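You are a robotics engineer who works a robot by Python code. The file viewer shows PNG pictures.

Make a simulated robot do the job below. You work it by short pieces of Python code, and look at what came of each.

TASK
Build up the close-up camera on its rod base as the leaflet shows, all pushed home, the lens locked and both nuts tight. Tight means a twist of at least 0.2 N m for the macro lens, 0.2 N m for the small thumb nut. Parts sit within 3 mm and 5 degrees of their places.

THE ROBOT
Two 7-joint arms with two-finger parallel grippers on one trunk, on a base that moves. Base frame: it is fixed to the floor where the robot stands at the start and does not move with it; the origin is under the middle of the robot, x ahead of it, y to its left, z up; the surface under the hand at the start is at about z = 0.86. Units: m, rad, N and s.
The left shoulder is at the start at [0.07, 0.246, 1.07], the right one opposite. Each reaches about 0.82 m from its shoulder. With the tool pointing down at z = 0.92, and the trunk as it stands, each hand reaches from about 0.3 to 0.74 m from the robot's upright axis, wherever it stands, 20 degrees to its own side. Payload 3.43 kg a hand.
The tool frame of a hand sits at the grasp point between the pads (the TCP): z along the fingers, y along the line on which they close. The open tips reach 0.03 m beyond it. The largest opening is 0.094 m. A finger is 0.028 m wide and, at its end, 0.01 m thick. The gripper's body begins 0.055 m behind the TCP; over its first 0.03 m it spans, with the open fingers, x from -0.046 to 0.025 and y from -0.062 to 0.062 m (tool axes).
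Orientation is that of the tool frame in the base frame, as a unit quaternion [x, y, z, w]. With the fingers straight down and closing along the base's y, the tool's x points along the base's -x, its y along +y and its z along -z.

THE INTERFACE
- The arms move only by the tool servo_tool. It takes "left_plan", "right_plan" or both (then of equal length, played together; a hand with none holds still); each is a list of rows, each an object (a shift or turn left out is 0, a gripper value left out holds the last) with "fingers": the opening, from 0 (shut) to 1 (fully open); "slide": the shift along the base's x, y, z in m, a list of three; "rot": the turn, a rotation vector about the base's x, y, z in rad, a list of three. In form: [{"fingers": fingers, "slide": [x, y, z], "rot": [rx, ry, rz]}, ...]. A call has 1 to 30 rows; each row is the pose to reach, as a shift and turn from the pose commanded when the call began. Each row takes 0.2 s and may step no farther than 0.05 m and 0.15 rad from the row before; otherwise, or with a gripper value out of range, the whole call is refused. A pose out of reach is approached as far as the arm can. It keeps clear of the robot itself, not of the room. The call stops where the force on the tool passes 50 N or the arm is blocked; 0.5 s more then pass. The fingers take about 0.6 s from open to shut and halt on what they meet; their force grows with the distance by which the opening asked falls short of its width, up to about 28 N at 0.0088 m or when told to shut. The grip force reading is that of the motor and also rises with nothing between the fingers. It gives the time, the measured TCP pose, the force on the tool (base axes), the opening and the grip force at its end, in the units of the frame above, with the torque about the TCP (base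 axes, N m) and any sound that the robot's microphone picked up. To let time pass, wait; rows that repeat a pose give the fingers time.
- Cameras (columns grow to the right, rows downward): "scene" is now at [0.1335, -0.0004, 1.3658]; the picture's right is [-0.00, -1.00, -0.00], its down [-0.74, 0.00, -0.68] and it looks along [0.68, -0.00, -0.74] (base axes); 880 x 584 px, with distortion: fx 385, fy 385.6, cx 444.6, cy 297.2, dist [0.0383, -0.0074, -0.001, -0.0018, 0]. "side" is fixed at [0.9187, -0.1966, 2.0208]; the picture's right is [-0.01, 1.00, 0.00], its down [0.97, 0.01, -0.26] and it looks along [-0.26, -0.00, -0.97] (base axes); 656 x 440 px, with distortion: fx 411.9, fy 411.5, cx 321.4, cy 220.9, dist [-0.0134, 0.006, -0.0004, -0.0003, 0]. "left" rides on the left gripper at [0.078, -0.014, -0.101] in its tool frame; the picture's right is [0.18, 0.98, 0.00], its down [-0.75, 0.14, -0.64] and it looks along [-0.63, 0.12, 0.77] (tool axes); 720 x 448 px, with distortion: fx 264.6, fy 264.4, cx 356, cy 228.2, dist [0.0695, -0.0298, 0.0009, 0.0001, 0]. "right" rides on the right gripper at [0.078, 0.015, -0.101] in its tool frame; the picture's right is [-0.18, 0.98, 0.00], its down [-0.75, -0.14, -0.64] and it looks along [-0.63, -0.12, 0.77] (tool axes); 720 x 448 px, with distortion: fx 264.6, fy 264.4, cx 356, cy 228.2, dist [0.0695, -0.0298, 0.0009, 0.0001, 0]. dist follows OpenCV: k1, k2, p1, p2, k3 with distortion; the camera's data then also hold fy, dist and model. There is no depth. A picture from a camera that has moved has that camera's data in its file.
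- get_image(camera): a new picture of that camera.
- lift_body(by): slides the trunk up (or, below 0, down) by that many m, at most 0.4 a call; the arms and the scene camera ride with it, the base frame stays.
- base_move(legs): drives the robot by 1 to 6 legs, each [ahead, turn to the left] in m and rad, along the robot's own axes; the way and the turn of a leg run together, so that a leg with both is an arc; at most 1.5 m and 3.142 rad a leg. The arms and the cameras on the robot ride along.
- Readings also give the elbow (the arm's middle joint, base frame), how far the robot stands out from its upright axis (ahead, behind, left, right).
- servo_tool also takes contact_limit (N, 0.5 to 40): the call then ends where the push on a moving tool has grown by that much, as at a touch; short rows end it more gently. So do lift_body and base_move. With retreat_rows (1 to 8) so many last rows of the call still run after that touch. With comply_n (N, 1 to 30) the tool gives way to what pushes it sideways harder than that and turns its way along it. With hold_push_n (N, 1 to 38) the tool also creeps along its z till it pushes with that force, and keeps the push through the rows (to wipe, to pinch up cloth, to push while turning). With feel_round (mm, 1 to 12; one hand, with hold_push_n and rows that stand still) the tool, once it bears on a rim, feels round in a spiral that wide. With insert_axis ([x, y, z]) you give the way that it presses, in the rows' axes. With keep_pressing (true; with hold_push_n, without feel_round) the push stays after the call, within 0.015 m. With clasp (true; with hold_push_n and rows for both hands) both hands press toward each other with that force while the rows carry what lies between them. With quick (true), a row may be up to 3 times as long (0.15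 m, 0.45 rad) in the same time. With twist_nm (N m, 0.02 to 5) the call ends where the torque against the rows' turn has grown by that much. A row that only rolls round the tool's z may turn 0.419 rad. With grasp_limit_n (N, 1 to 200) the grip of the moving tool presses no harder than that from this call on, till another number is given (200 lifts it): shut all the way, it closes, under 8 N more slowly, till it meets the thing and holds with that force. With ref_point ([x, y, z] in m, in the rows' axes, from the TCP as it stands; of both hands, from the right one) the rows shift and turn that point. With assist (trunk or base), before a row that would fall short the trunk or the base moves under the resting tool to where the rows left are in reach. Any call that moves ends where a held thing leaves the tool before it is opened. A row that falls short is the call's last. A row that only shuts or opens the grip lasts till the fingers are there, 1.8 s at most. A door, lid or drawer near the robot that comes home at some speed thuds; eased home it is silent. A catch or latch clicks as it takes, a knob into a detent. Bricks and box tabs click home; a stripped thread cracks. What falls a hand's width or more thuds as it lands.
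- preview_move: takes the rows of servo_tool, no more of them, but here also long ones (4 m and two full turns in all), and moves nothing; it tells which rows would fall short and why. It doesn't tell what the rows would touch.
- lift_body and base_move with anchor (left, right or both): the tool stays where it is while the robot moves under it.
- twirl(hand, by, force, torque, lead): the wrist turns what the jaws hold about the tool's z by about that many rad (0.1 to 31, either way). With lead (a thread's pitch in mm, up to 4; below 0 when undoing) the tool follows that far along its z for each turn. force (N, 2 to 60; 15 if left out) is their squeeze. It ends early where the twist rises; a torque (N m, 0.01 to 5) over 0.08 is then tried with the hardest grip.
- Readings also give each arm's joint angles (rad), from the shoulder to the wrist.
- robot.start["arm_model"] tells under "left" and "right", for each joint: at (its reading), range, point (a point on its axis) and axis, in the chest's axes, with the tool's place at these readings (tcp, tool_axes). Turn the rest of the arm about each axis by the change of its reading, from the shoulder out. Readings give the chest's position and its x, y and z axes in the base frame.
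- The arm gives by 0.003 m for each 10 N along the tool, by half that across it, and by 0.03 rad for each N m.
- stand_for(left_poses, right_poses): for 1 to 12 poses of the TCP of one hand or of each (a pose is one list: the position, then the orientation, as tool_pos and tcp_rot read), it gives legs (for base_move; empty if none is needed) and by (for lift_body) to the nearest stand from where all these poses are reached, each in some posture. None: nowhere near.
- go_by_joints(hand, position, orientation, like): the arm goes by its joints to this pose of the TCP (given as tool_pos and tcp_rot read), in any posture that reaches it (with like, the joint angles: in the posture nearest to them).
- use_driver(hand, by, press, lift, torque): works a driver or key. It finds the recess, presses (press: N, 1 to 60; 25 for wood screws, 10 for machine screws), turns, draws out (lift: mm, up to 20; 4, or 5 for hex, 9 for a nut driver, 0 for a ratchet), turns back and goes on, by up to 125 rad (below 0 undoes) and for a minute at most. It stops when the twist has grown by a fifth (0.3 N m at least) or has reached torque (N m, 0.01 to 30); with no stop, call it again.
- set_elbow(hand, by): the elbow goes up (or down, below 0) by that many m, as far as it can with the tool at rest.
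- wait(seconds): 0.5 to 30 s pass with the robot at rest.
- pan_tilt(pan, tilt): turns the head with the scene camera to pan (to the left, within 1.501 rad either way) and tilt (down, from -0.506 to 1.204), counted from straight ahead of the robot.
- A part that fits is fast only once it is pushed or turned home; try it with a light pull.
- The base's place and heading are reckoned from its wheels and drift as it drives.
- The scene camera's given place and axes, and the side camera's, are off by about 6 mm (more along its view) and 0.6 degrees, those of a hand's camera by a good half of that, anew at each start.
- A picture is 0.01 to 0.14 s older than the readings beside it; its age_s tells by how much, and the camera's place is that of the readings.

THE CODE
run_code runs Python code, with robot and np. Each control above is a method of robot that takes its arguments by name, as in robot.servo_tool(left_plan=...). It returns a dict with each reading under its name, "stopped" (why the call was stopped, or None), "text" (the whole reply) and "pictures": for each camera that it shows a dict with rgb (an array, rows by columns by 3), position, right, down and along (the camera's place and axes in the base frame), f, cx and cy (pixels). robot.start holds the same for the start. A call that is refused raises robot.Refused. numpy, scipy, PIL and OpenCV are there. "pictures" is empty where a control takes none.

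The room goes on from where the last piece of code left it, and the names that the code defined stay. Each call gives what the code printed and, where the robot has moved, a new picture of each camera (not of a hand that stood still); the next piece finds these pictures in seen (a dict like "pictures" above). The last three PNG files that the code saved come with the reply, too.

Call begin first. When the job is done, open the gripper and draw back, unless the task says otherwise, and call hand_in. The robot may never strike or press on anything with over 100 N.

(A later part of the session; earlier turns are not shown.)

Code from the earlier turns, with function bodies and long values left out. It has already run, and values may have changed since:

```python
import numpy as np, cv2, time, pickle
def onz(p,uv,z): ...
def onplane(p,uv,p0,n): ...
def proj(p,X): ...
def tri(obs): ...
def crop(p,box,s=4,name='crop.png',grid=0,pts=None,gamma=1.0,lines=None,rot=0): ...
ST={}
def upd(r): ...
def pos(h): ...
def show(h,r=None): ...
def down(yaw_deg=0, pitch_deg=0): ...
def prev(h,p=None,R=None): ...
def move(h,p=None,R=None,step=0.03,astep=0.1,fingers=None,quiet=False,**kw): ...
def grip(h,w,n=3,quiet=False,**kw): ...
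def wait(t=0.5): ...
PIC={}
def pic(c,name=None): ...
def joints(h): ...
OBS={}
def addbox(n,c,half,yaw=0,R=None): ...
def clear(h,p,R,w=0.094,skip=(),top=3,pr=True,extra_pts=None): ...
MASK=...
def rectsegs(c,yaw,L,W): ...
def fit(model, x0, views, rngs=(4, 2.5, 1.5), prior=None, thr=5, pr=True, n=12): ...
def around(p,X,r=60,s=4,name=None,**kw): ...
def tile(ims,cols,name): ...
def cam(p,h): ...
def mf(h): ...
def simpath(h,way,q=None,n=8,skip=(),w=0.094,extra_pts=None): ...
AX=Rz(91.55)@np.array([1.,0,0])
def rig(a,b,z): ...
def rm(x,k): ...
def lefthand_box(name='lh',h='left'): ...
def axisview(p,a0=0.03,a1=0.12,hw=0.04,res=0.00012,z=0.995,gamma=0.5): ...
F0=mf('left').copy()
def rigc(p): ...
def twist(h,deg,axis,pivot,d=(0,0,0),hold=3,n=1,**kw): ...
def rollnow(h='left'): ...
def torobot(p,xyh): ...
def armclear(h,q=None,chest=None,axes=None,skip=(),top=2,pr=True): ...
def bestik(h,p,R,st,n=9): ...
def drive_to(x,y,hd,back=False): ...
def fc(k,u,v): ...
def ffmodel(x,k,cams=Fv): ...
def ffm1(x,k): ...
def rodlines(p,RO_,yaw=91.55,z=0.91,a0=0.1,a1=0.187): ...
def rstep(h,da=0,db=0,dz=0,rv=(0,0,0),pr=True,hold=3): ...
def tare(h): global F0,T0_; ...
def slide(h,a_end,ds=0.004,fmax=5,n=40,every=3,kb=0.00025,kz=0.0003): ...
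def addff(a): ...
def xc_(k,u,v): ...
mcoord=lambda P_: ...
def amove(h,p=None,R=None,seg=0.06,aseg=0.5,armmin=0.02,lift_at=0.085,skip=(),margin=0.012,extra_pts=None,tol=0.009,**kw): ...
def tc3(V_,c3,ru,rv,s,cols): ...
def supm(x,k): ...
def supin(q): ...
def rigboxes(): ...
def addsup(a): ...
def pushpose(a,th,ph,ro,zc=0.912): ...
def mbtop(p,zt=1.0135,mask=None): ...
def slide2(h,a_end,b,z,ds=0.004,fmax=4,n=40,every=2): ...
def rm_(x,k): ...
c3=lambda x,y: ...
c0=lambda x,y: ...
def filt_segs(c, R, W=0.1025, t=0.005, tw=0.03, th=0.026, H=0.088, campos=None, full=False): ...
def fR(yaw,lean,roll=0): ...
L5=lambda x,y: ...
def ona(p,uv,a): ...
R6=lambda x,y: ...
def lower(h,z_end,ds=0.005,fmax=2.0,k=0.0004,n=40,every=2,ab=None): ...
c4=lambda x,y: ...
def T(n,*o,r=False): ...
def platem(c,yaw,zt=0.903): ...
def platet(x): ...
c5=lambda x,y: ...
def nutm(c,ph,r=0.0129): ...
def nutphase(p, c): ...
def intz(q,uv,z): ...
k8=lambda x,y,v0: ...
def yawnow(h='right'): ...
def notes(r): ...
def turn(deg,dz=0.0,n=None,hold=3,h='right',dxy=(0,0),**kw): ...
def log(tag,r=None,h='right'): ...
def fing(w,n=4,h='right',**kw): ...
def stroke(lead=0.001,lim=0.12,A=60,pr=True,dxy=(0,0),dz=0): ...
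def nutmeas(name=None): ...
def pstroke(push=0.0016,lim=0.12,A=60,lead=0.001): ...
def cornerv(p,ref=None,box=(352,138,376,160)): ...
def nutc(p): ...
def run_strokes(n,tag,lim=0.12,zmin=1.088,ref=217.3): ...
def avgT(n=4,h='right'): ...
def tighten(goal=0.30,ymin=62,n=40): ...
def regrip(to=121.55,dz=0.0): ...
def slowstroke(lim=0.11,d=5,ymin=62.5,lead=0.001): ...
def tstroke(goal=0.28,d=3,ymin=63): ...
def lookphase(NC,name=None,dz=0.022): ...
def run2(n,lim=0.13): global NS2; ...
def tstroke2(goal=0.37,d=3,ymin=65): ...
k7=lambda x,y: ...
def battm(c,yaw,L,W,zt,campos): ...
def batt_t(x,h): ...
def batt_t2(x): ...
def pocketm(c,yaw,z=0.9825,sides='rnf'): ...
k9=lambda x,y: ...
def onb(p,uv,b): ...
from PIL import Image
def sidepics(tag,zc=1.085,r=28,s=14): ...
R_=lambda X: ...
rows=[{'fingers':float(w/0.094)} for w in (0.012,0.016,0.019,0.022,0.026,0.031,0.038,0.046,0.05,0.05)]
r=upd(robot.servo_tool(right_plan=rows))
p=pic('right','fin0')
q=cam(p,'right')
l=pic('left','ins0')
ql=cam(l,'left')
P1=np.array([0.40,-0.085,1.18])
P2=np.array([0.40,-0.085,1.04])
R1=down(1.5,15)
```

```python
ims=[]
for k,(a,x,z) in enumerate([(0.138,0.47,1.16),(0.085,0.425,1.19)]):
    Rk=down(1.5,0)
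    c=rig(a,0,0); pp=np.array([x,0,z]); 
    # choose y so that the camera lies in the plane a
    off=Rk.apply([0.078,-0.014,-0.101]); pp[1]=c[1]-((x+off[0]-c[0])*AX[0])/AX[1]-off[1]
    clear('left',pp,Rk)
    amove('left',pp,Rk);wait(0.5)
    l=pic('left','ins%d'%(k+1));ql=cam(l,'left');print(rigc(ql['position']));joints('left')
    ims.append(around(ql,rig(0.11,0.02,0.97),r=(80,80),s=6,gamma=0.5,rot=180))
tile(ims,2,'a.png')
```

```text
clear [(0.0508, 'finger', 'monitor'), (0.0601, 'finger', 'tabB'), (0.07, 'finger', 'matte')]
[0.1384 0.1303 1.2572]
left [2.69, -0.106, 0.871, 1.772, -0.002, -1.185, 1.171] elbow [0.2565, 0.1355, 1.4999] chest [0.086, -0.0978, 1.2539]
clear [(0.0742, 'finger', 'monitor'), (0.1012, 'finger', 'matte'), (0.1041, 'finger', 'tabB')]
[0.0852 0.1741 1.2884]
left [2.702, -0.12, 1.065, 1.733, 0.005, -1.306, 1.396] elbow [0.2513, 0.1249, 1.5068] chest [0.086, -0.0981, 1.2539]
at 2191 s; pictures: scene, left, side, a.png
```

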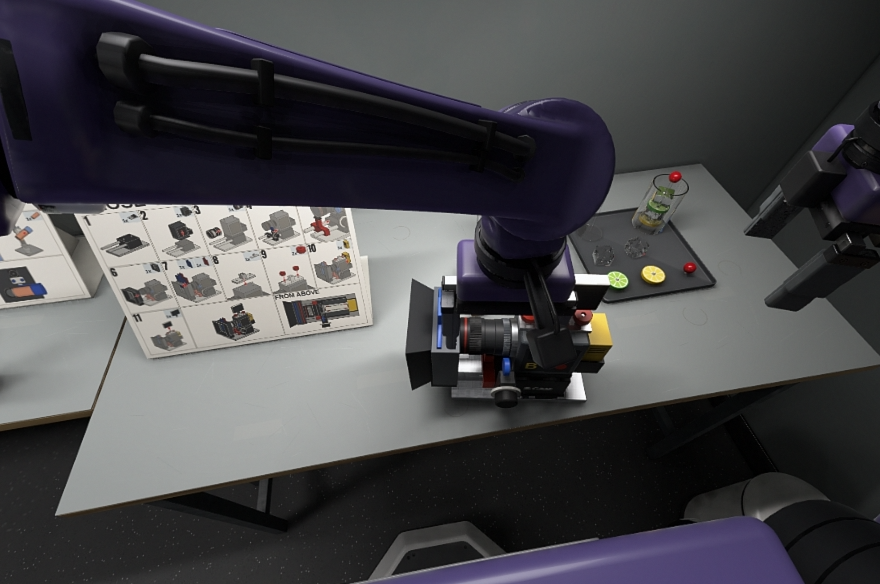

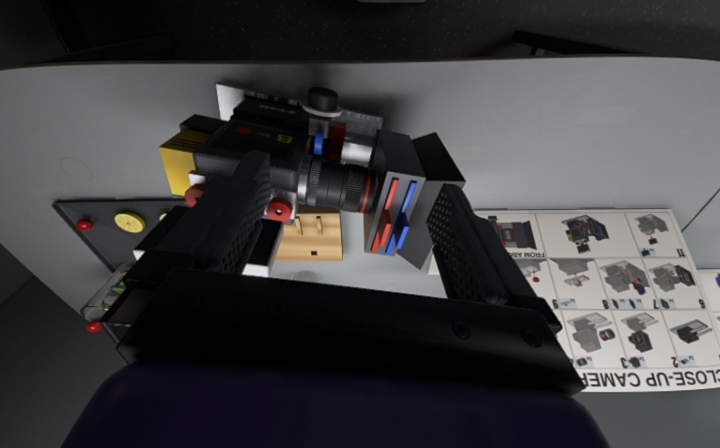

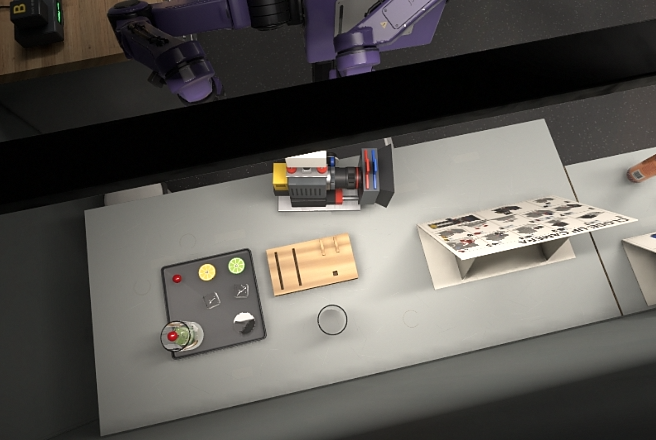

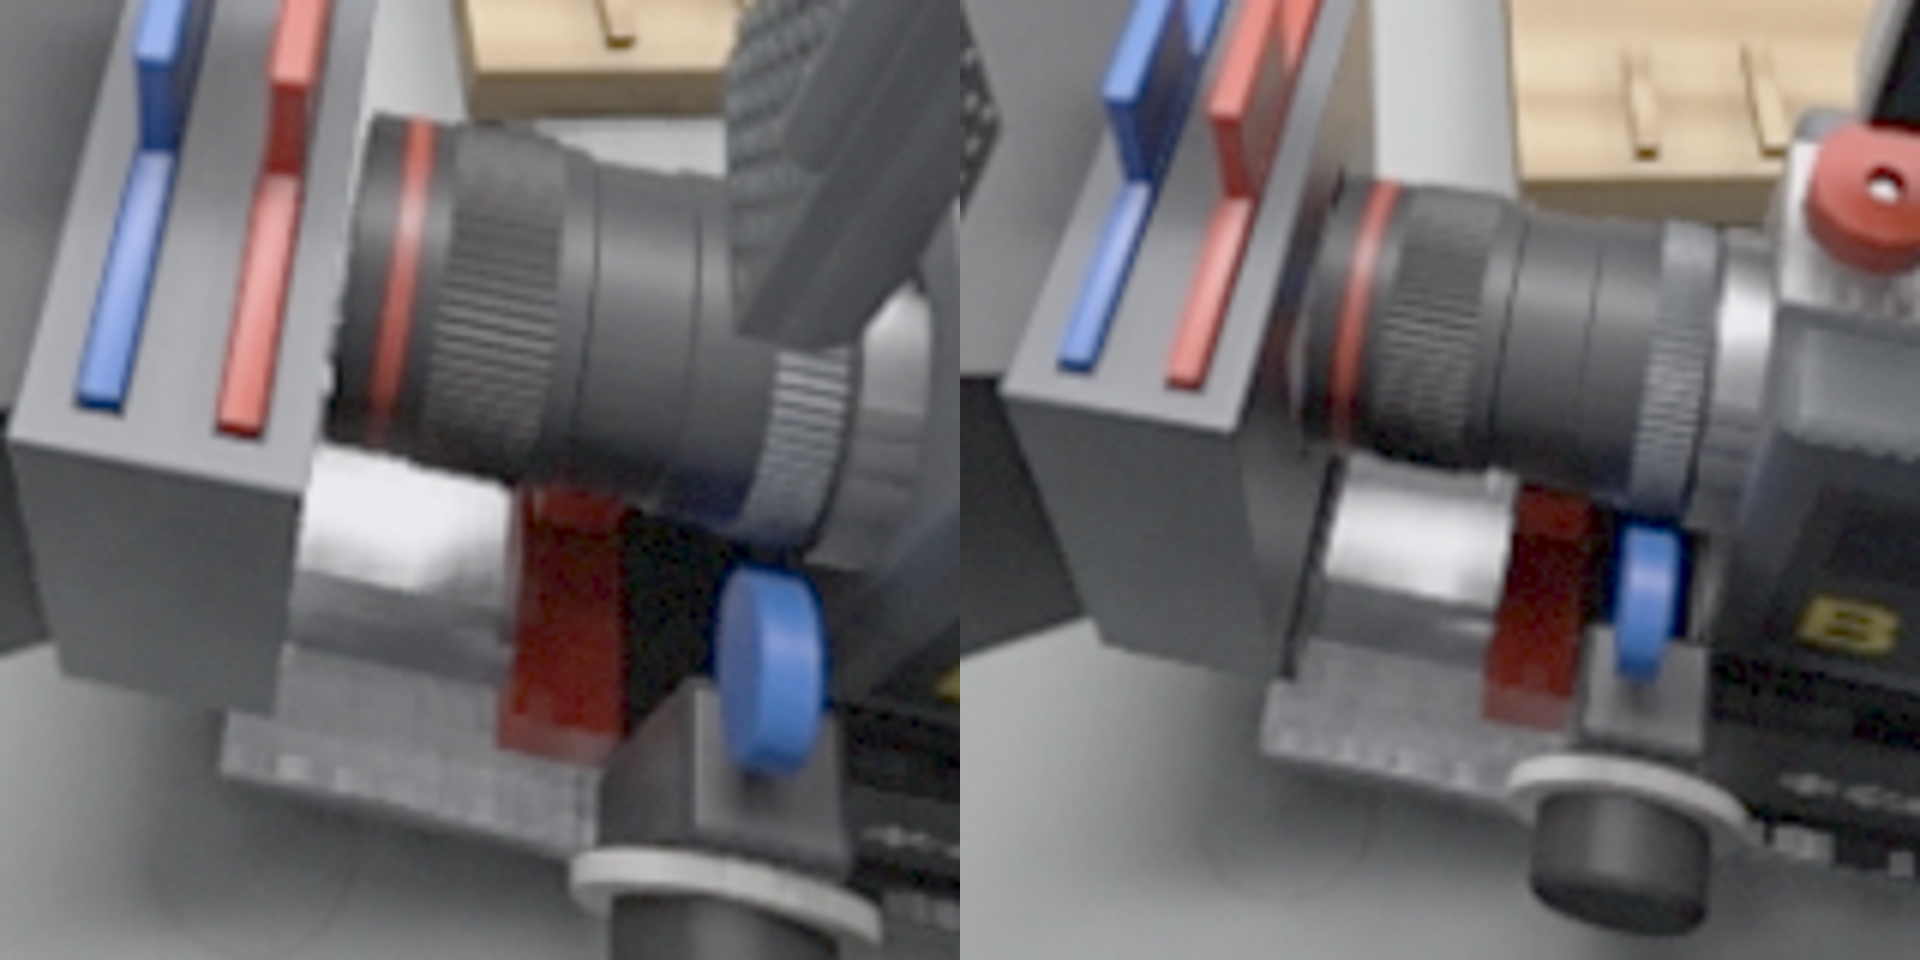

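```python
ql=cam(PIC['ins1'],'left')
u,v=proj(ql,rig(0.138,-0.01,1.01));print(u,v)
crop(ql,(u-25,v-45,u+25,v+25),s=14,grid=10,gamma=0.6,name='a.png')
g=PIC['ins1']['rgb'].astype(float).mean(2)
for vv in range(int(v)-4,int(v)+24,3):
    print(vv,g[vv,int(u)-12:int(u)+8].round().astype(int))
```

```text
331.8124441359503 176.95119875209318
172 [ 84 103 133 143 139  96  78  79  77  76  75  68  55  75 104  97  97  94  93  91]
175 [ 74 100 121 125 111  79  71  71  72  69  70  59  70 114  95  94  93  91  89  88]
178 [ 60  84  98  98  70  54  55  53  54  53  51  54  93 117  88  87  88  85  84  83]
181 [ 60  80  83  77  52  39  39  38  38  37  34  60 120  96  87  86  86  83  83  77]
184 [ 56  77  76  56  36  31  30  32  31  27  38  91 123  83  82  84  83  82  81  63]
187 [ 62  78  76  50  34  34  33  33  30  25  69 146 110  84  84  83  81  80  76  41]
190 [133 134 139 144 147 145 136 117 107 115 157 140  81  79  81  81  79  79  59  37]
193 [131 134 140 144 146 149 152 158 159 164 156 118  82  80  80  79  77  73  42  34]
196 [129 133 138 142 145 147 152 155 158 162 149  86  79  81  81  78  78  60  40  52]
199 [125 129 134 138 143 147 149 153 156 156 127  86  85  84  82  82  76  46  39  64]
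at 2191 s; pictures: a.png
```

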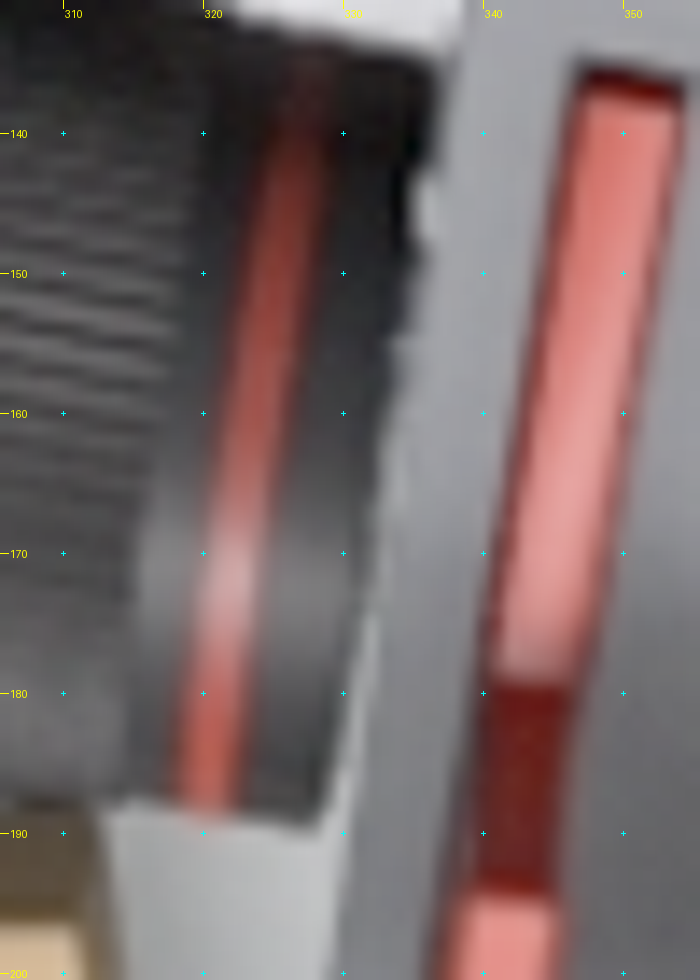

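```python
def unrot(q,X,r,s,x,y):
    u,v=proj(q,X);return (int(u)+r-x/s-0.5,int(v)+r-y/s-0.5)
q1=cam(PIC['ins1'],'left');q2=cam(PIC['ins2'],'left');X=rig(0.11,0.02,0.97)
U1=lambda x,y:unrot(q1,X,80,6,x,y);U2=lambda x,y:unrot(q2,X,80,6,x-960,y)
for nm,o in {'box back top near':[(q1,U1(302,490)),(q2,U2(1232,430))],'box back bottom near':[(q1,U1(275,712)),(q2,U2(1283,678))],
             'box front top near':[(q1,U1(10,438)),(q2,U2(1003,390))],'box front bottom near':[(q1,U1(62,675)),(q2,U2(1102,644))],
             'sup front low':[(q1,U1(498,747)),(q2,U2(1485,719))]}.items():
    P,e=tri(o);print(nm,R_(rigc(P)),e)
print('edge',R_(onb(q1,U1(302,490),0.056)),R_(onb(q1,U1(275,712),0.056)), 'far top',R_(rigc(onz(q1,U1(378,0),1.0505))))
print('sup front/back at z .923',R_(onb(q2,U2(1485,690),0.045)),R_(onb(q2,U2(1575,700),0.045)))
```

```text
box back top near [ 139.1   55.3 1045.7] [[0.1, -0.1], [-0.0, 0.1]]
box back bottom near [138.5  53.6 925.1] [[0.0, -0.0], [-0.0, 0.0]]
box front top near [ 177.4   57.5 1050.7] [[0.0, -0.0], [-0.0, 0.0]]
box front bottom near [177.9  57.6 937.2] [[0.0, -0.0], [-0.0, 0.0]]
sup front low [ 93.1  43.7 893.2] [[-0.0, 0.1], [0.0, -0.1]]
edge [ 139.    56.  1047.9] [138.5  56.  935.8] far top [ 138.3  -21.6 1050.5]
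sup front/back at z .923 [ 93.5  45.  916.6] [ 73.1  45.  921.3]
at 2191 s; pictures: none, as the robot has not moved
```

```python
print(list(OBS.keys()))
lk=[k for k in OBS if 'leaf' in k and 'foot' not in k][0];c,hf,Rl=OBS[lk];print(lk,c,hf,Rl.round(3))
ql=cam(PIC['lh0'],'left')
n=Rl[:,np.argmin(hf)];ex=np.cross([0,0,1.],n);ex/=np.linalg.norm(ex);ey=np.cross(n,ex)
if ex[1]>0: ex=-ex
if ey[2]>0: ey=-ey
C=onplane(ql,(238,80),c,n)
s_=0.0001;W_,H_=1700,800
gx,gy=np.meshgrid((np.arange(W_)-W_/2)*s_,(np.arange(H_)-H_/2)*s_)
P=C+gx[...,None]*ex+gy[...,None]*ey
uv=proj(ql,P.reshape(-1,3)).reshape(H_,W_,2).astype(np.float32)
im=cv2.remap(ql['rgb'],uv[...,0],uv[...,1],cv2.INTER_CUBIC)
crop(im,(0,0,W_,H_),s=1,grid=100,gamma=0.6,name='a.png')
```

```text
['table', 'wall', 'leaflet', 'leafstand', 'block', 'plate', 'glass', 'tray', 'drink', 'stirrer', 'bar', 'body', 'pocket', 'mount', 'studF', 'studR', 'lens', 'ff', 'ffpost', 'ffring', 'ffgear', 'ffknob', 'leaffoot', 'brace', 'rodN', 'rodF', 'sup', 'suppost', 'matte', 'rack', 'tabB', 'tplate', 'socket', 'nutR', 'nutF', 'battery', 'monitor']
leaflet [0.6473 0.301  0.9943] [0.2139 0.1533 0.005 ] [[ 0.217 -0.46   0.861]
 [-0.976 -0.105  0.19 ]
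 [ 0.003 -0.882 -0.472]]
at 2191 s; pictures: a.png
```

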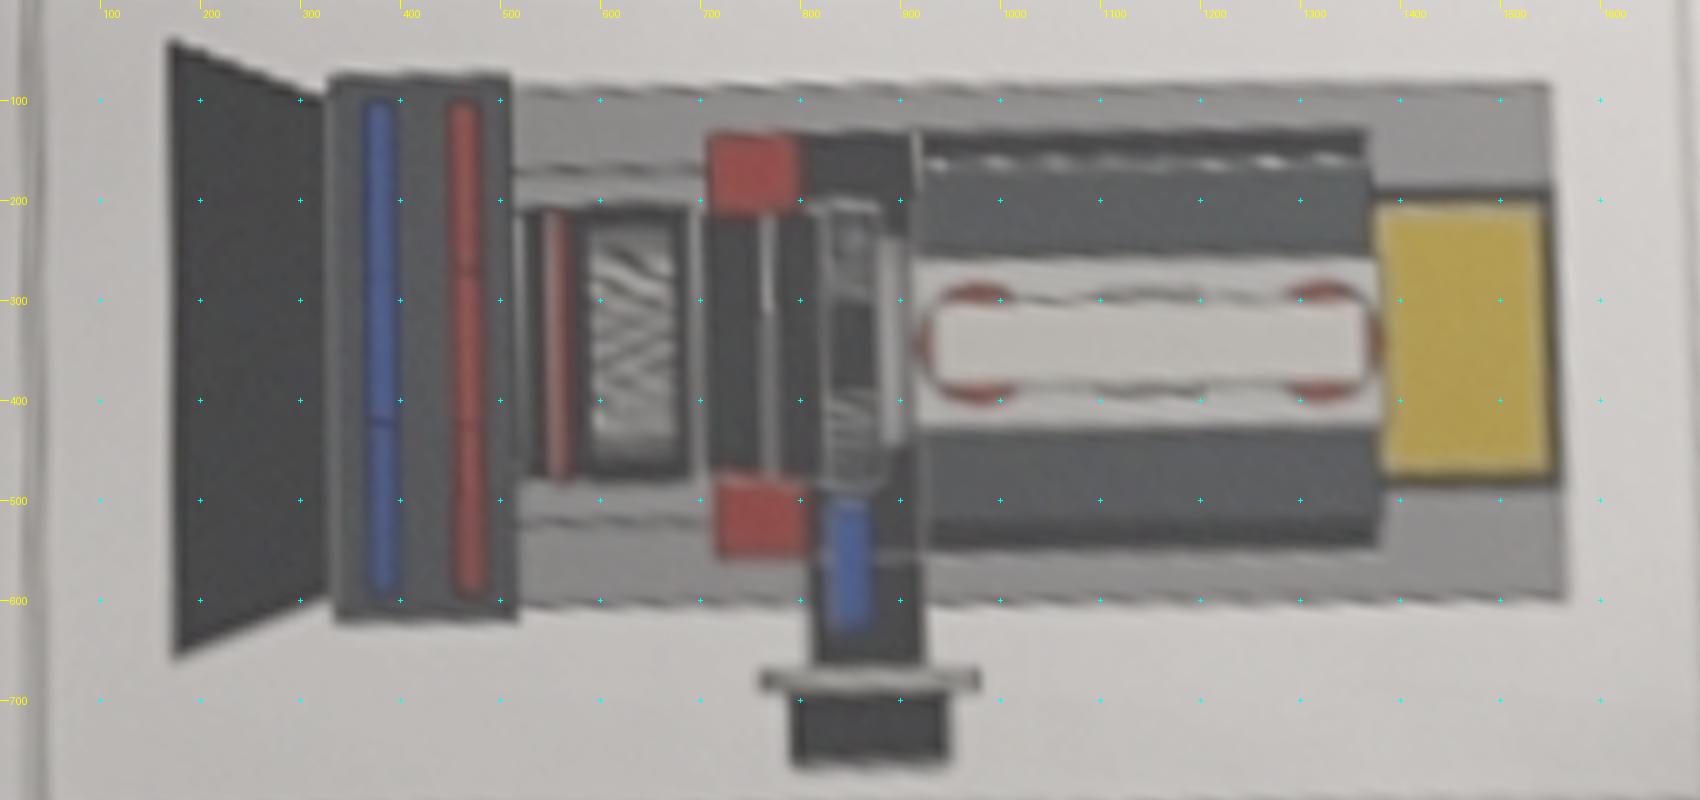

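```python
T=[]
for nm,o in {'blue tab top near':[(q1,U1(157,62)),(q2,U2(1122,100))],'red tab top near':[(q1,U1(290,82)),(q2,U2(1226,116))],
             'blue edge near':[(q1,U1(101,402)),(q2,U2(1076,364))],'red edge near':[(q1,U1(240,429)),(q2,U2(1184,384))]}.items():
    P,e=tri(o);print(nm,R_(rigc(P)),e)
amove('left',np.array([0.45,-0.06,1.21]),down(-40,0))
amove('left',rig(0.171,0,1.16),down(-88.5,0))
grip('left',0.0,quiet=True)
amove('left',rig(0.171,0,1.13),down(-88.5,0))
wait(0.5);joints('left');print(rigc(pos('left')))
l=pic('left','fp0');s=pic('scene','fp0s')
tile([crop(l,(270,80,430,260),s=5,name=None,gamma=0.6),around(s,rig(0.16,0,1.08),r=45,s=10,gamma=0.6)],2,'a.png')
```

```text
blue tab top near [ 166.3   14.6 1078.2] [[0.0, -0.0], [-0.0, 0.0]]
red tab top near [ 148.3   13.7 1077. ] [[0.1, -0.1], [-0.1, 0.1]]
blue edge near [ 166.7   51.1 1051.7] [[0.0, -0.0], [-0.0, 0.0]]
red edge near [ 148.2   50.7 1050.2] [[0.1, -0.1], [-0.1, 0.1]]
left [2.142, 0.145, 1.185, 1.642, -0.559, -1.52, 0.003] elbow [0.349, 0.2235, 1.4009] chest [0.0863, -0.0979, 1.2542]
[0.1713 0.0016 1.1326]
at 2199 s; pictures: scene, left, side, a.png
```

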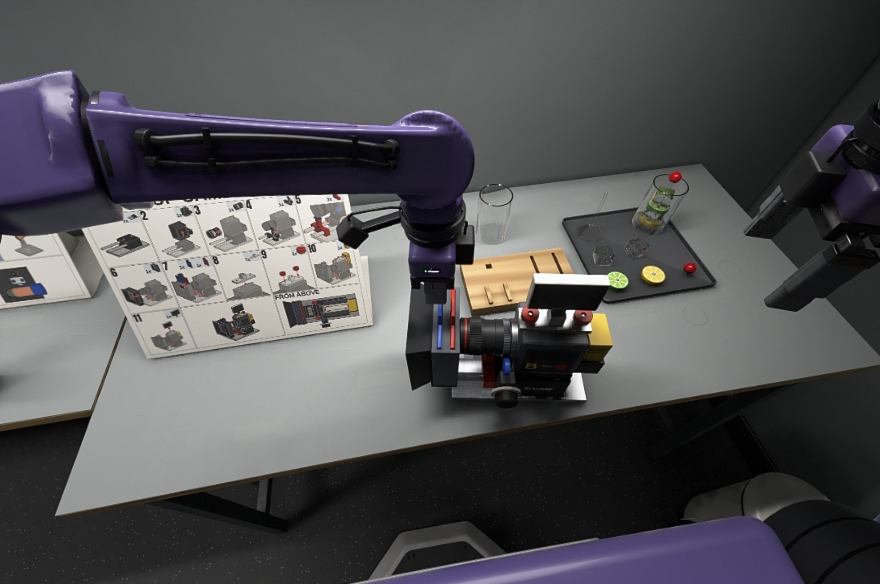

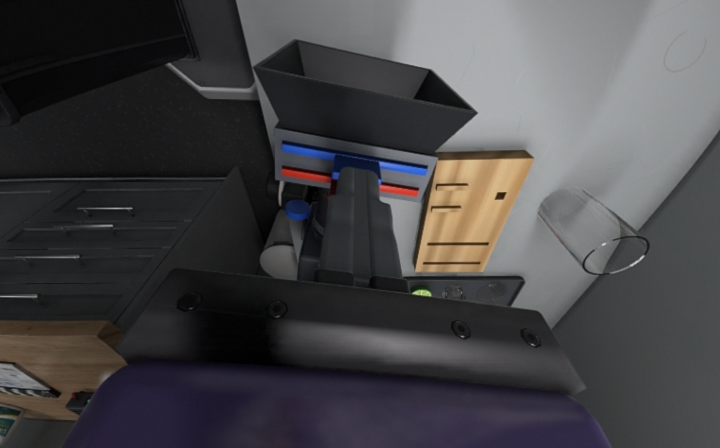

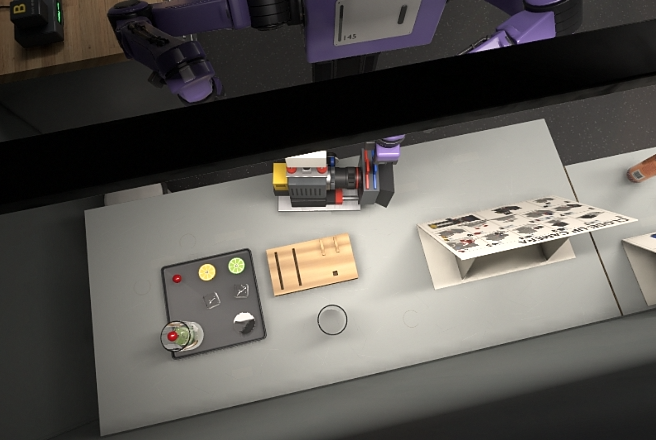

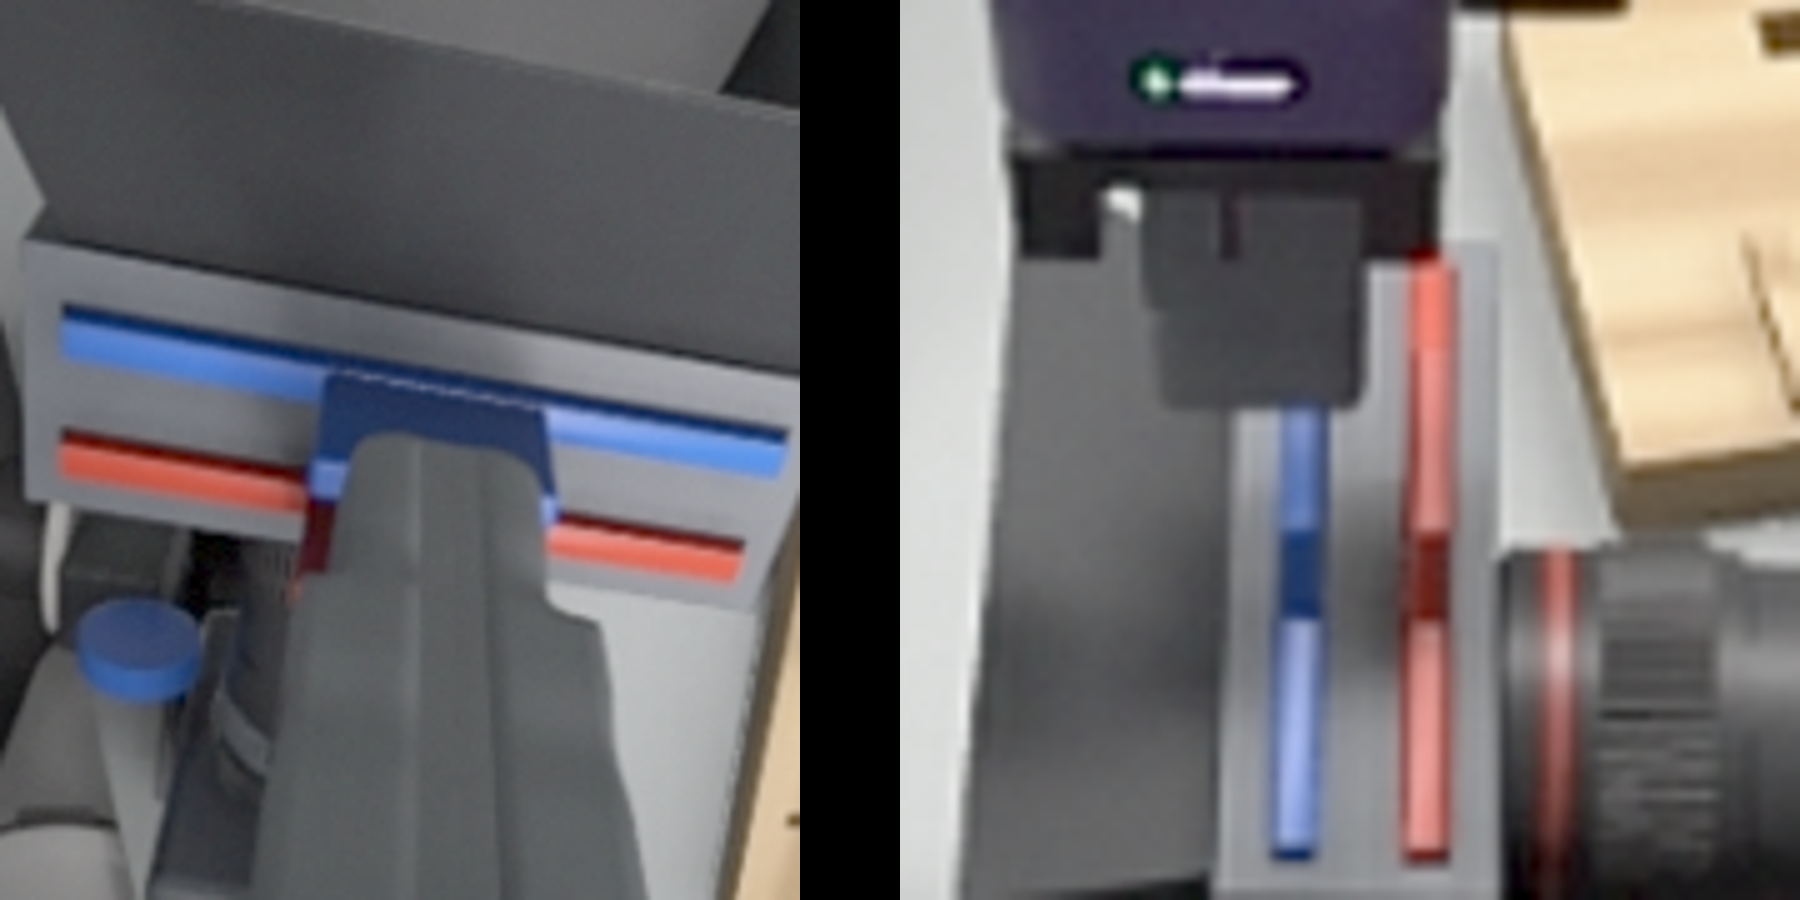

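```python
def press(h,fmax=13):
    tare(h)
    f,hit=lower(h,1.116,ds=0.004,fmax=2,k=0,every=9)
    f,hit=lower(h,1.100,ds=0.001,fmax=2,k=0,every=3)
    for i in range(10):
        f=rstep(h,0,0,-0.001,hold=2)
        if f[2]>fmax or np.linalg.norm(f[:2])>4 or ST['stopped']: break
    for i in range(4):
        f=rstep(h,0,0,0.002,hold=1,pr=(i==3))
    rstep(h,0,0,0.01,hold=1)
rstep('left',-0.002,-0.001,0)
press('left')
```

```text
[ 170.5   -0.  1132.2] F [ 0.1 -0.   1.5] T [ 0.05 -0.01 -0.05] 
tare [-0.05 -0.04 -0.04] [ 0.007 -0.01  -0.007]
[ 170.1   -0.4 1127. ] F [ 0.1  0.3 -0.5] T [ 0.01 -0.    0.02] 
[ 168.5   -0.1 1113.9] F [-0.   0.   0.3] T [ 0.02 -0.03 -0.03] 
[ 168.5   -0.5 1112.2] F [-0.1 -0.1  0.3] T [0.04 0.01 0.02] 
force [-0.  -0.4  2.3] [0.1686 0.0001 1.1108]
[ 168.4    0.3 1110.8] F [ 0.1 -1.9  5.3] T [-0.03  0.01  0.03] 
[ 168.6    1.2 1111.6] F [-0.2 -0.6  6.7] T [0.02 0.01 0.02] 
[ 168.7    1.3 1111.6] F [-0.  -1.7  9.4] T [ 0.05  0.02 -0.02] 
[ 168.4    1.5 1111.6] F [ 0.3 -1.5 11.5] T [ 0.01 -0.03  0.02] 
[ 168.9    1.5 1111.5] F [ 0.5 -2.5 13.4] T [0.02 0.03 0.03] 
[ 169.8    1.2 1112.8] F [ 0.5 -0.4 -0.2] T [0.01 0.03 0.01] 
[ 168.7    0.4 1122.5] F [-0.2  0.2 -0.5] T [ 0.04 -0.   -0.  ]
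at 2217 s; pictures: scene, left, side
```

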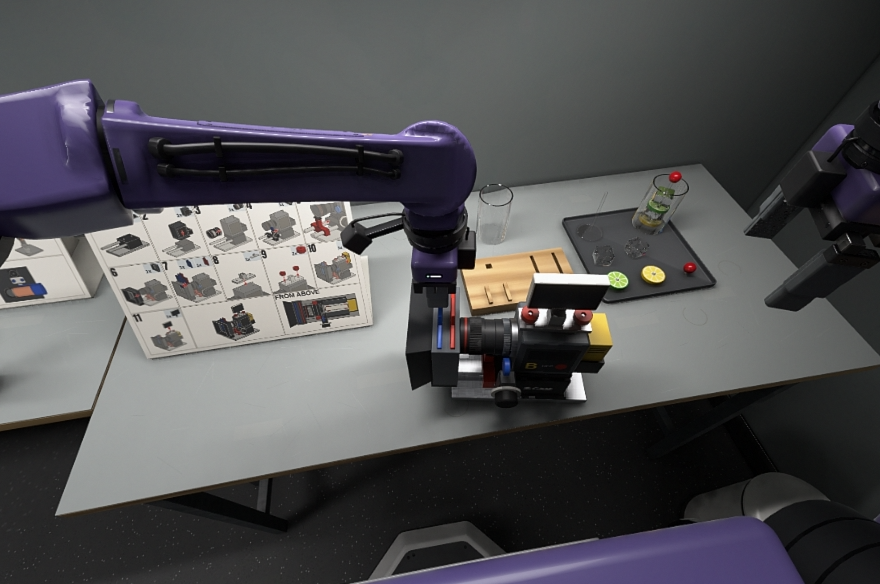

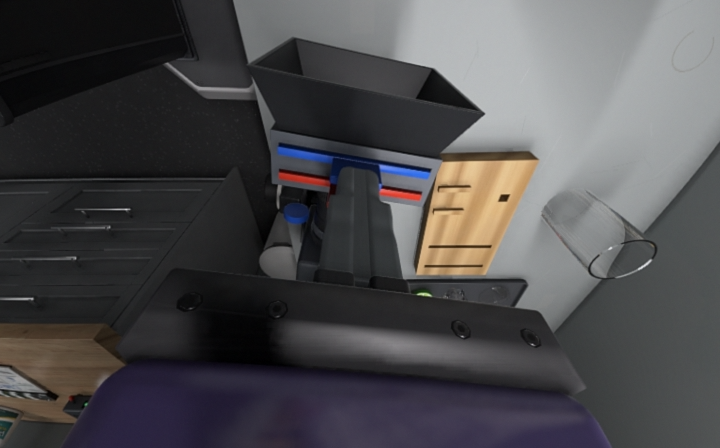

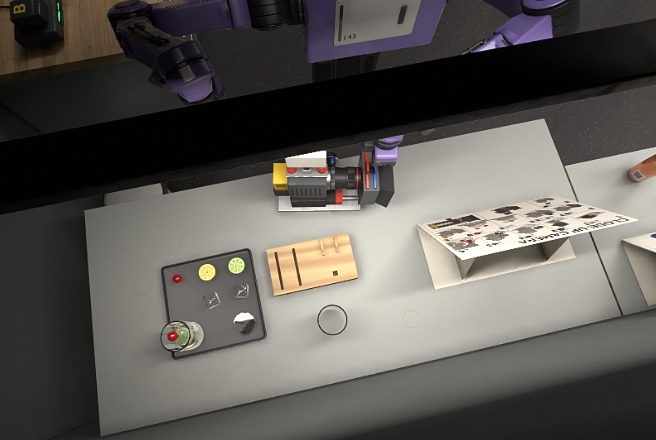

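```python
rstep('left',-0.0235,0,0)
clear('left',rig(0.145,0,1.11),down(-88.5),w=0.0,skip=('tabB','matte'))
press('left')
```

```text
[ 147.4    1.4 1121.7] F [-0.8 -0.4 -0.2] T [-0.01  0.01  0.04] 
clear [(0.054, 'finger', 'lens'), (0.0543, 'body', 'monitor'), (0.0819, 'finger', 'monitor')]
tare [-0.03 -0.05  0.06] [0.007 0.    0.007]
[ 146.6    0.3 1118.6] F [-0.2 -0.6 -0.3] T [-0.02  0.02 -0.02] 
[ 146.3    0.5 1116. ] F [ 0.2 -0.3  0.5] T [0.   0.03 0.  ] 
[ 146.1    0.1 1112.2] F [-0.3  0.2  0. ] T [0.   0.05 0.01] 
force [ 0.3 -0.9  2.7] [ 0.1454 -0.0003  1.1106]
[ 145.2   -0.3 1110.6] F [ 0.2 -0.5  3.8] T [ 0.01 -0.05  0.  ] 
[ 145.7   -0.1 1110. ] F [ 0.5 -0.2  7.1] T [ 0.06  0.01 -0.03] 
[ 145.7   -0.1 1110. ] F [-0.1 -0.2  7. ] T [ 0.03  0.02 -0.04] 
[ 145.4    1.4 1111.6] F [ 0.3 -0.6 11. ] T [ 0.06 -0.07 -0.04] 
[ 145.2   -0.3 1111. ] F [ 0.3 -0.8 13.5] T [ 0.01 -0.03 -0.01] 
[ 146.2    0.9 1113.1] F [-0.2 -0.1 -0.5] T [-0.02 -0.   -0.02] 
[ 144.5   -0.5 1123.8] F [-0.3 -0.9 -0.8] T [0.04 0.03 0.04]
at 2233 s; pictures: scene, left, side
```

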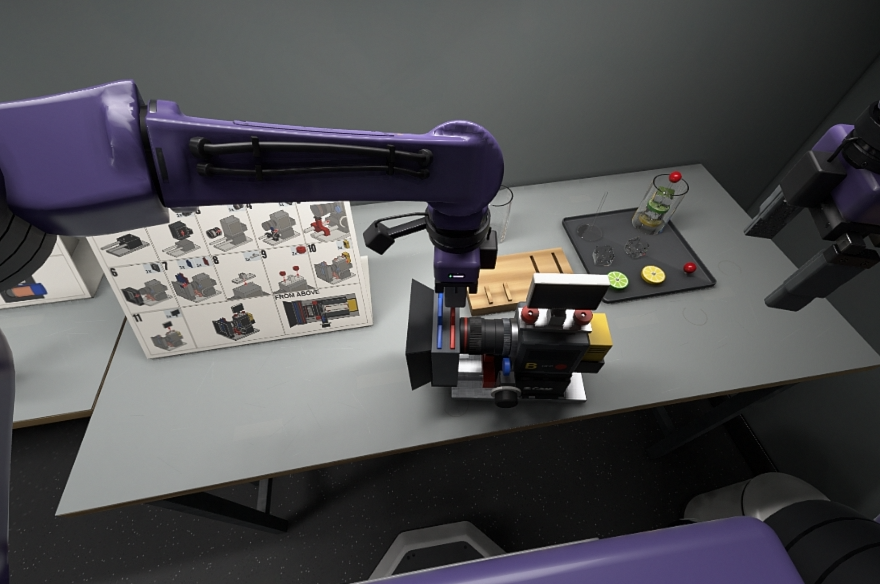

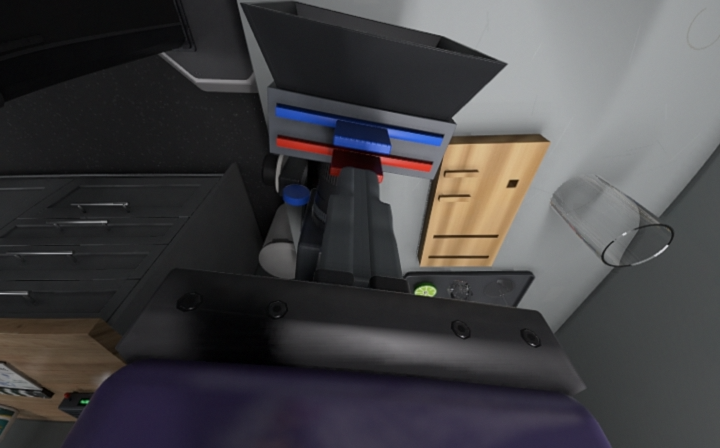

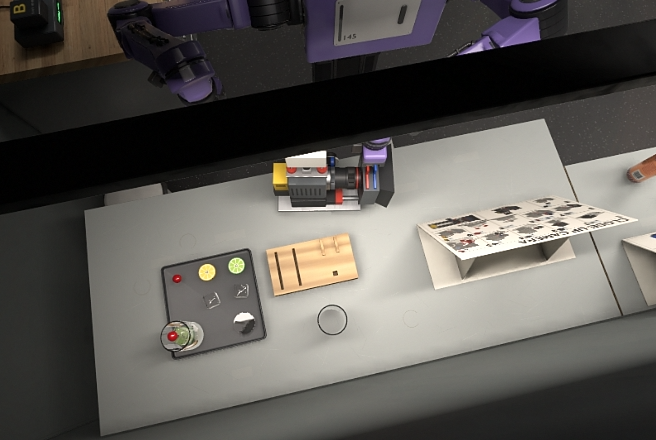

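```python
amove('left',rig(0.146,0,1.20),down(-88.5,0))
amove('left',np.array([0.46,-0.04,1.21]),down(-40,0))
grip('left',0.092,quiet=True)
amove('left',PIC['ins1']['left_p']+[0,0,0.03],down(1.5,0))
amove('left',PIC['ins1']['left_p'],down(1.5,0));wait(0.5)
l=pic('left','ins3');q3=cam(l,'left');print(rigc(q3['position']))
tile([around(q,rig(0.11,0.02,0.97),r=(80,80),s=6,gamma=0.5,rot=180) for q in (q1,q3)],2,'a.png')
```

```text
[0.1384 0.1312 1.2561]
at 2244 s; pictures: scene, left, side, a.png
```

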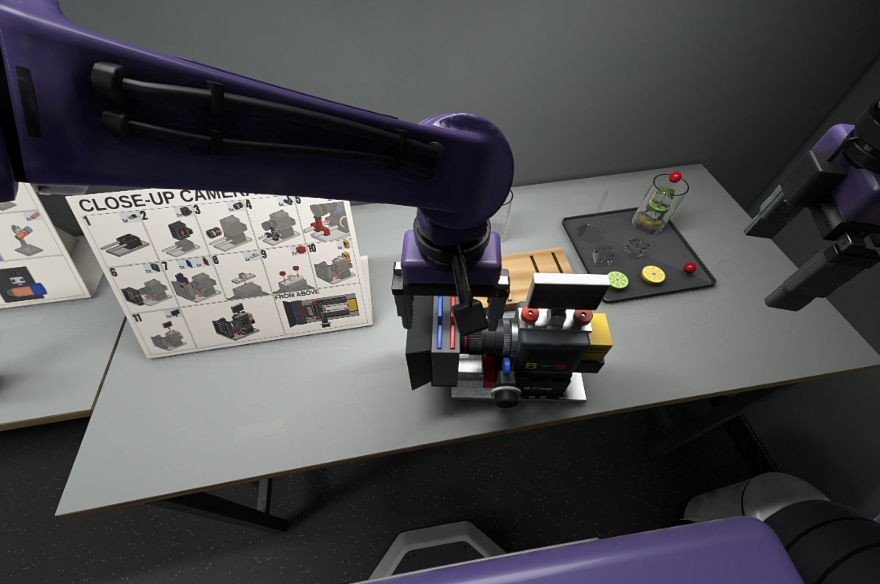

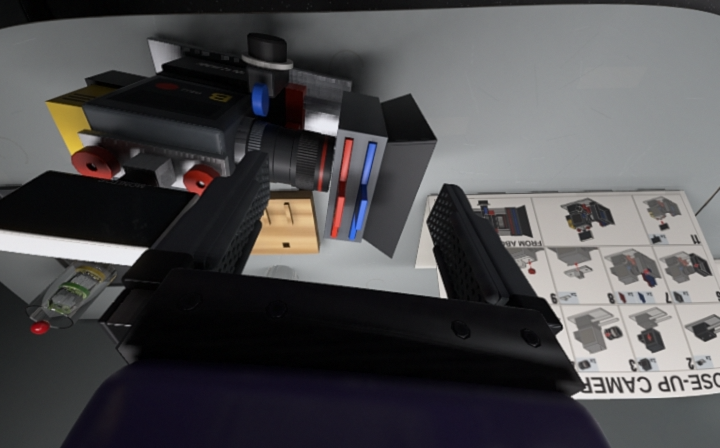

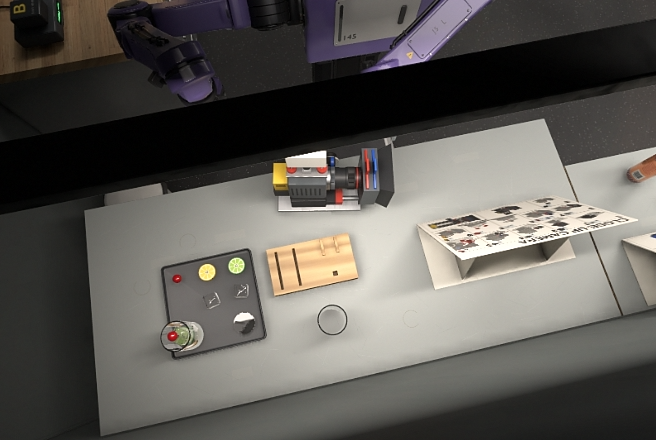

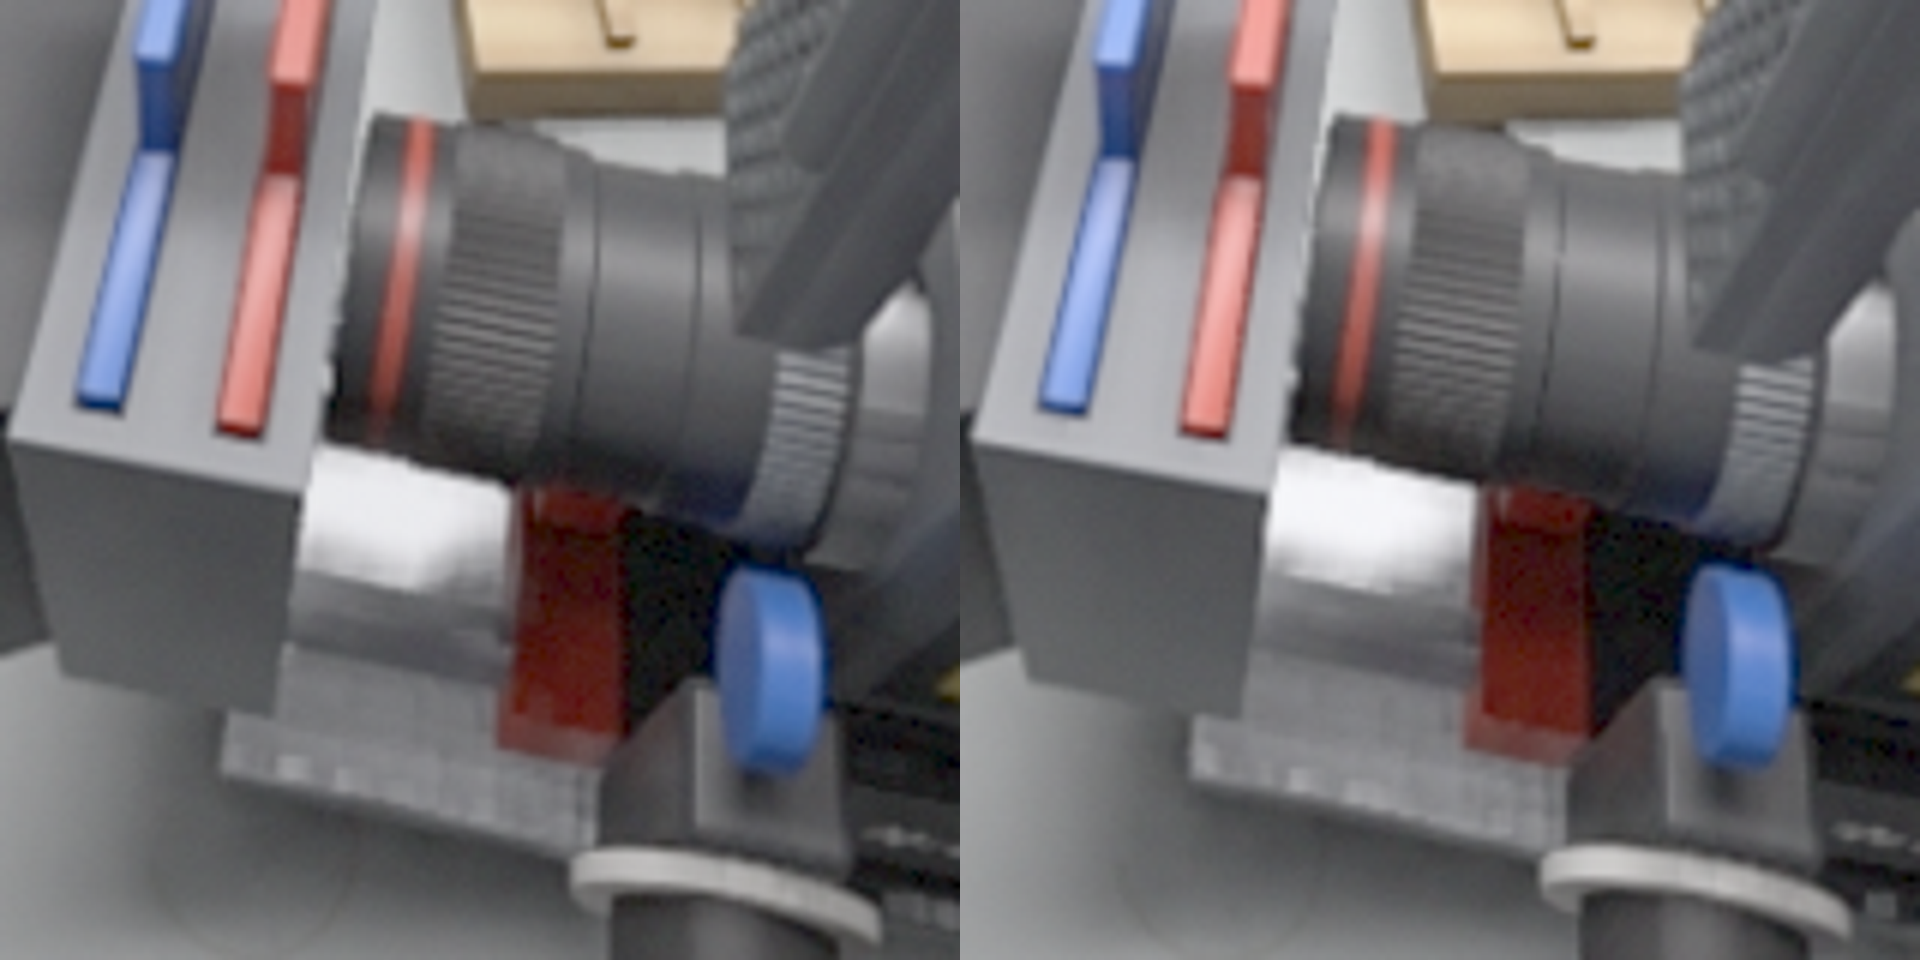

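```python
from scipy import ndimage as ndi
def prof(q,b,z,a0,a1,n=None):
    A=np.arange(a0,a1,0.0001);uv=proj(q,np.array([rig(a,b,z) for a in A]))
    return A,np.stack([ndi.map_coordinates(q['rgb'][...,c].astype(float),[uv[:,1],uv[:,0]],order=3) for c in range(3)],1)
for q in (q1,q3):
    out=[]
    for th in (-35,-10,15,40,65):
        b=0.0295*np.sin(np.radians(th));z=0.995+0.0295*np.cos(np.radians(th))
        A,P=prof(q,b,z,0.122,0.134);w=np.clip(P[:,0]-P[:,1:].mean(1)-8,0,None);out.append(round(1000*(A*w).sum()/w.sum(),1))
    o2=[]
    for b in (-0.035,0.025,0.04):
        A,P=prof(q,b,1.0515,0.141,0.157);w=np.clip(P[:,0]-P[:,1:].mean(1)-30,0,None);r_=1000*(A*w).sum()/w.sum()
        A,P=prof(q,b,1.0515,0.158,0.175);w=np.clip(P[:,2]-P[:,0]-30,0,None);b_=1000*(A*w).sum()/w.sum();o2.append((round(r_,1),round(b_,1)))
    print('ring',out,'filters',o2)
I=im.astype(float);x=np.arange(I.shape[1])
def cen(y0,y1,x0,x1,ch):
    P=I[y0:y1,x0:x1].mean(0);w=(P[:,0]-P[:,1:].mean(1)) if ch=='r' else (P[:,2]-P[:,0]);w=np.clip(w-0.4*w.max(),0,None);return (x[x0:x1]*w).sum()/w.sum()
ring=cen(300,390,530,590,'r');fr=cen(300,390,430,500,'r');fb=cen(300,390,350,415,'b')
n1=(cen(285,297,935,1025,'r')+cen(388,402,935,1025,'r'))/2;n2=(cen(285,297,1280,1365,'r')+cen(385,400,1280,1365,'r'))/2
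k=(n2-n1)/76;print(ring,fr,fb,n1,n2,k,'ring->red',(ring-fr)/k,'ring->blue',(ring-fb)/k,'centre->red',((n1+n2)/2-fr)/k)
```

```text
ring [np.float64(127.7), np.float64(127.9), np.float64(128.1), np.float64(128.3), np.float64(128.4)] filters [(np.float64(149.4), np.float64(169.4)), (np.float64(148.4), np.float64(167.5)), (np.float64(148.2), np.float64(167.2))]
ring [np.float64(127.0), np.float64(127.2), np.float64(127.4), np.float64(127.7), np.float64(127.8)] filters [(np.float64(148.8), np.float64(168.7)), (np.float64(147.8), np.float64(166.7)), (np.float64(147.6), np.float64(166.5))]
558.2958737819703 467.1781749833589 381.4819511748464 979.6248344955345 1322.058169817055 4.505701780546321 ring->red 20.222754020698478 ring->blue 39.24226041113732 centre->red 151.73292873591842
at 2244 s; pictures: none, as the robot has not moved
```

```python
amove('left',np.array([0.46,-0.02,1.22]),down(-20,0))
amove('left',np.array([0.40,0.20,1.22]),down(-40,10))
r=wait(3.0);print(notes(r));show('left');show('right')
s=pic('scene','end_s');d=pic('side','end_d')
around(s,rig(0.06,0,1.0),r=(125,85),s=6,gamma=0.65,name='a.png')
d0=robot.start['pictures']['side']
tile([crop(x,(60,100,656,400),s=2.6,name=None) for x in (d0,d)],1,'b.png')
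```

```text
[]
left pos [0.4007 0.2004 1.2211] x [-0.757  0.63  -0.173] z [ 0.135 -0.108 -0.985] F [0.1, -0.4, -0.8] T [-0.02, -0.03, 0.01] open 0.0921 grip 0.1 stop None
right pos [ 0.5016 -0.4201  1.2399] x [-0.176 -0.984 -0.006] z [ 0.006  0.005 -1.   ] F [0.2, -0.3, 0.4] T [-0.01, -0.02, -0.01] open 0.0902 grip 0.1 stop None
at 2254 s; pictures: scene, left, side, a.png, b.png
```

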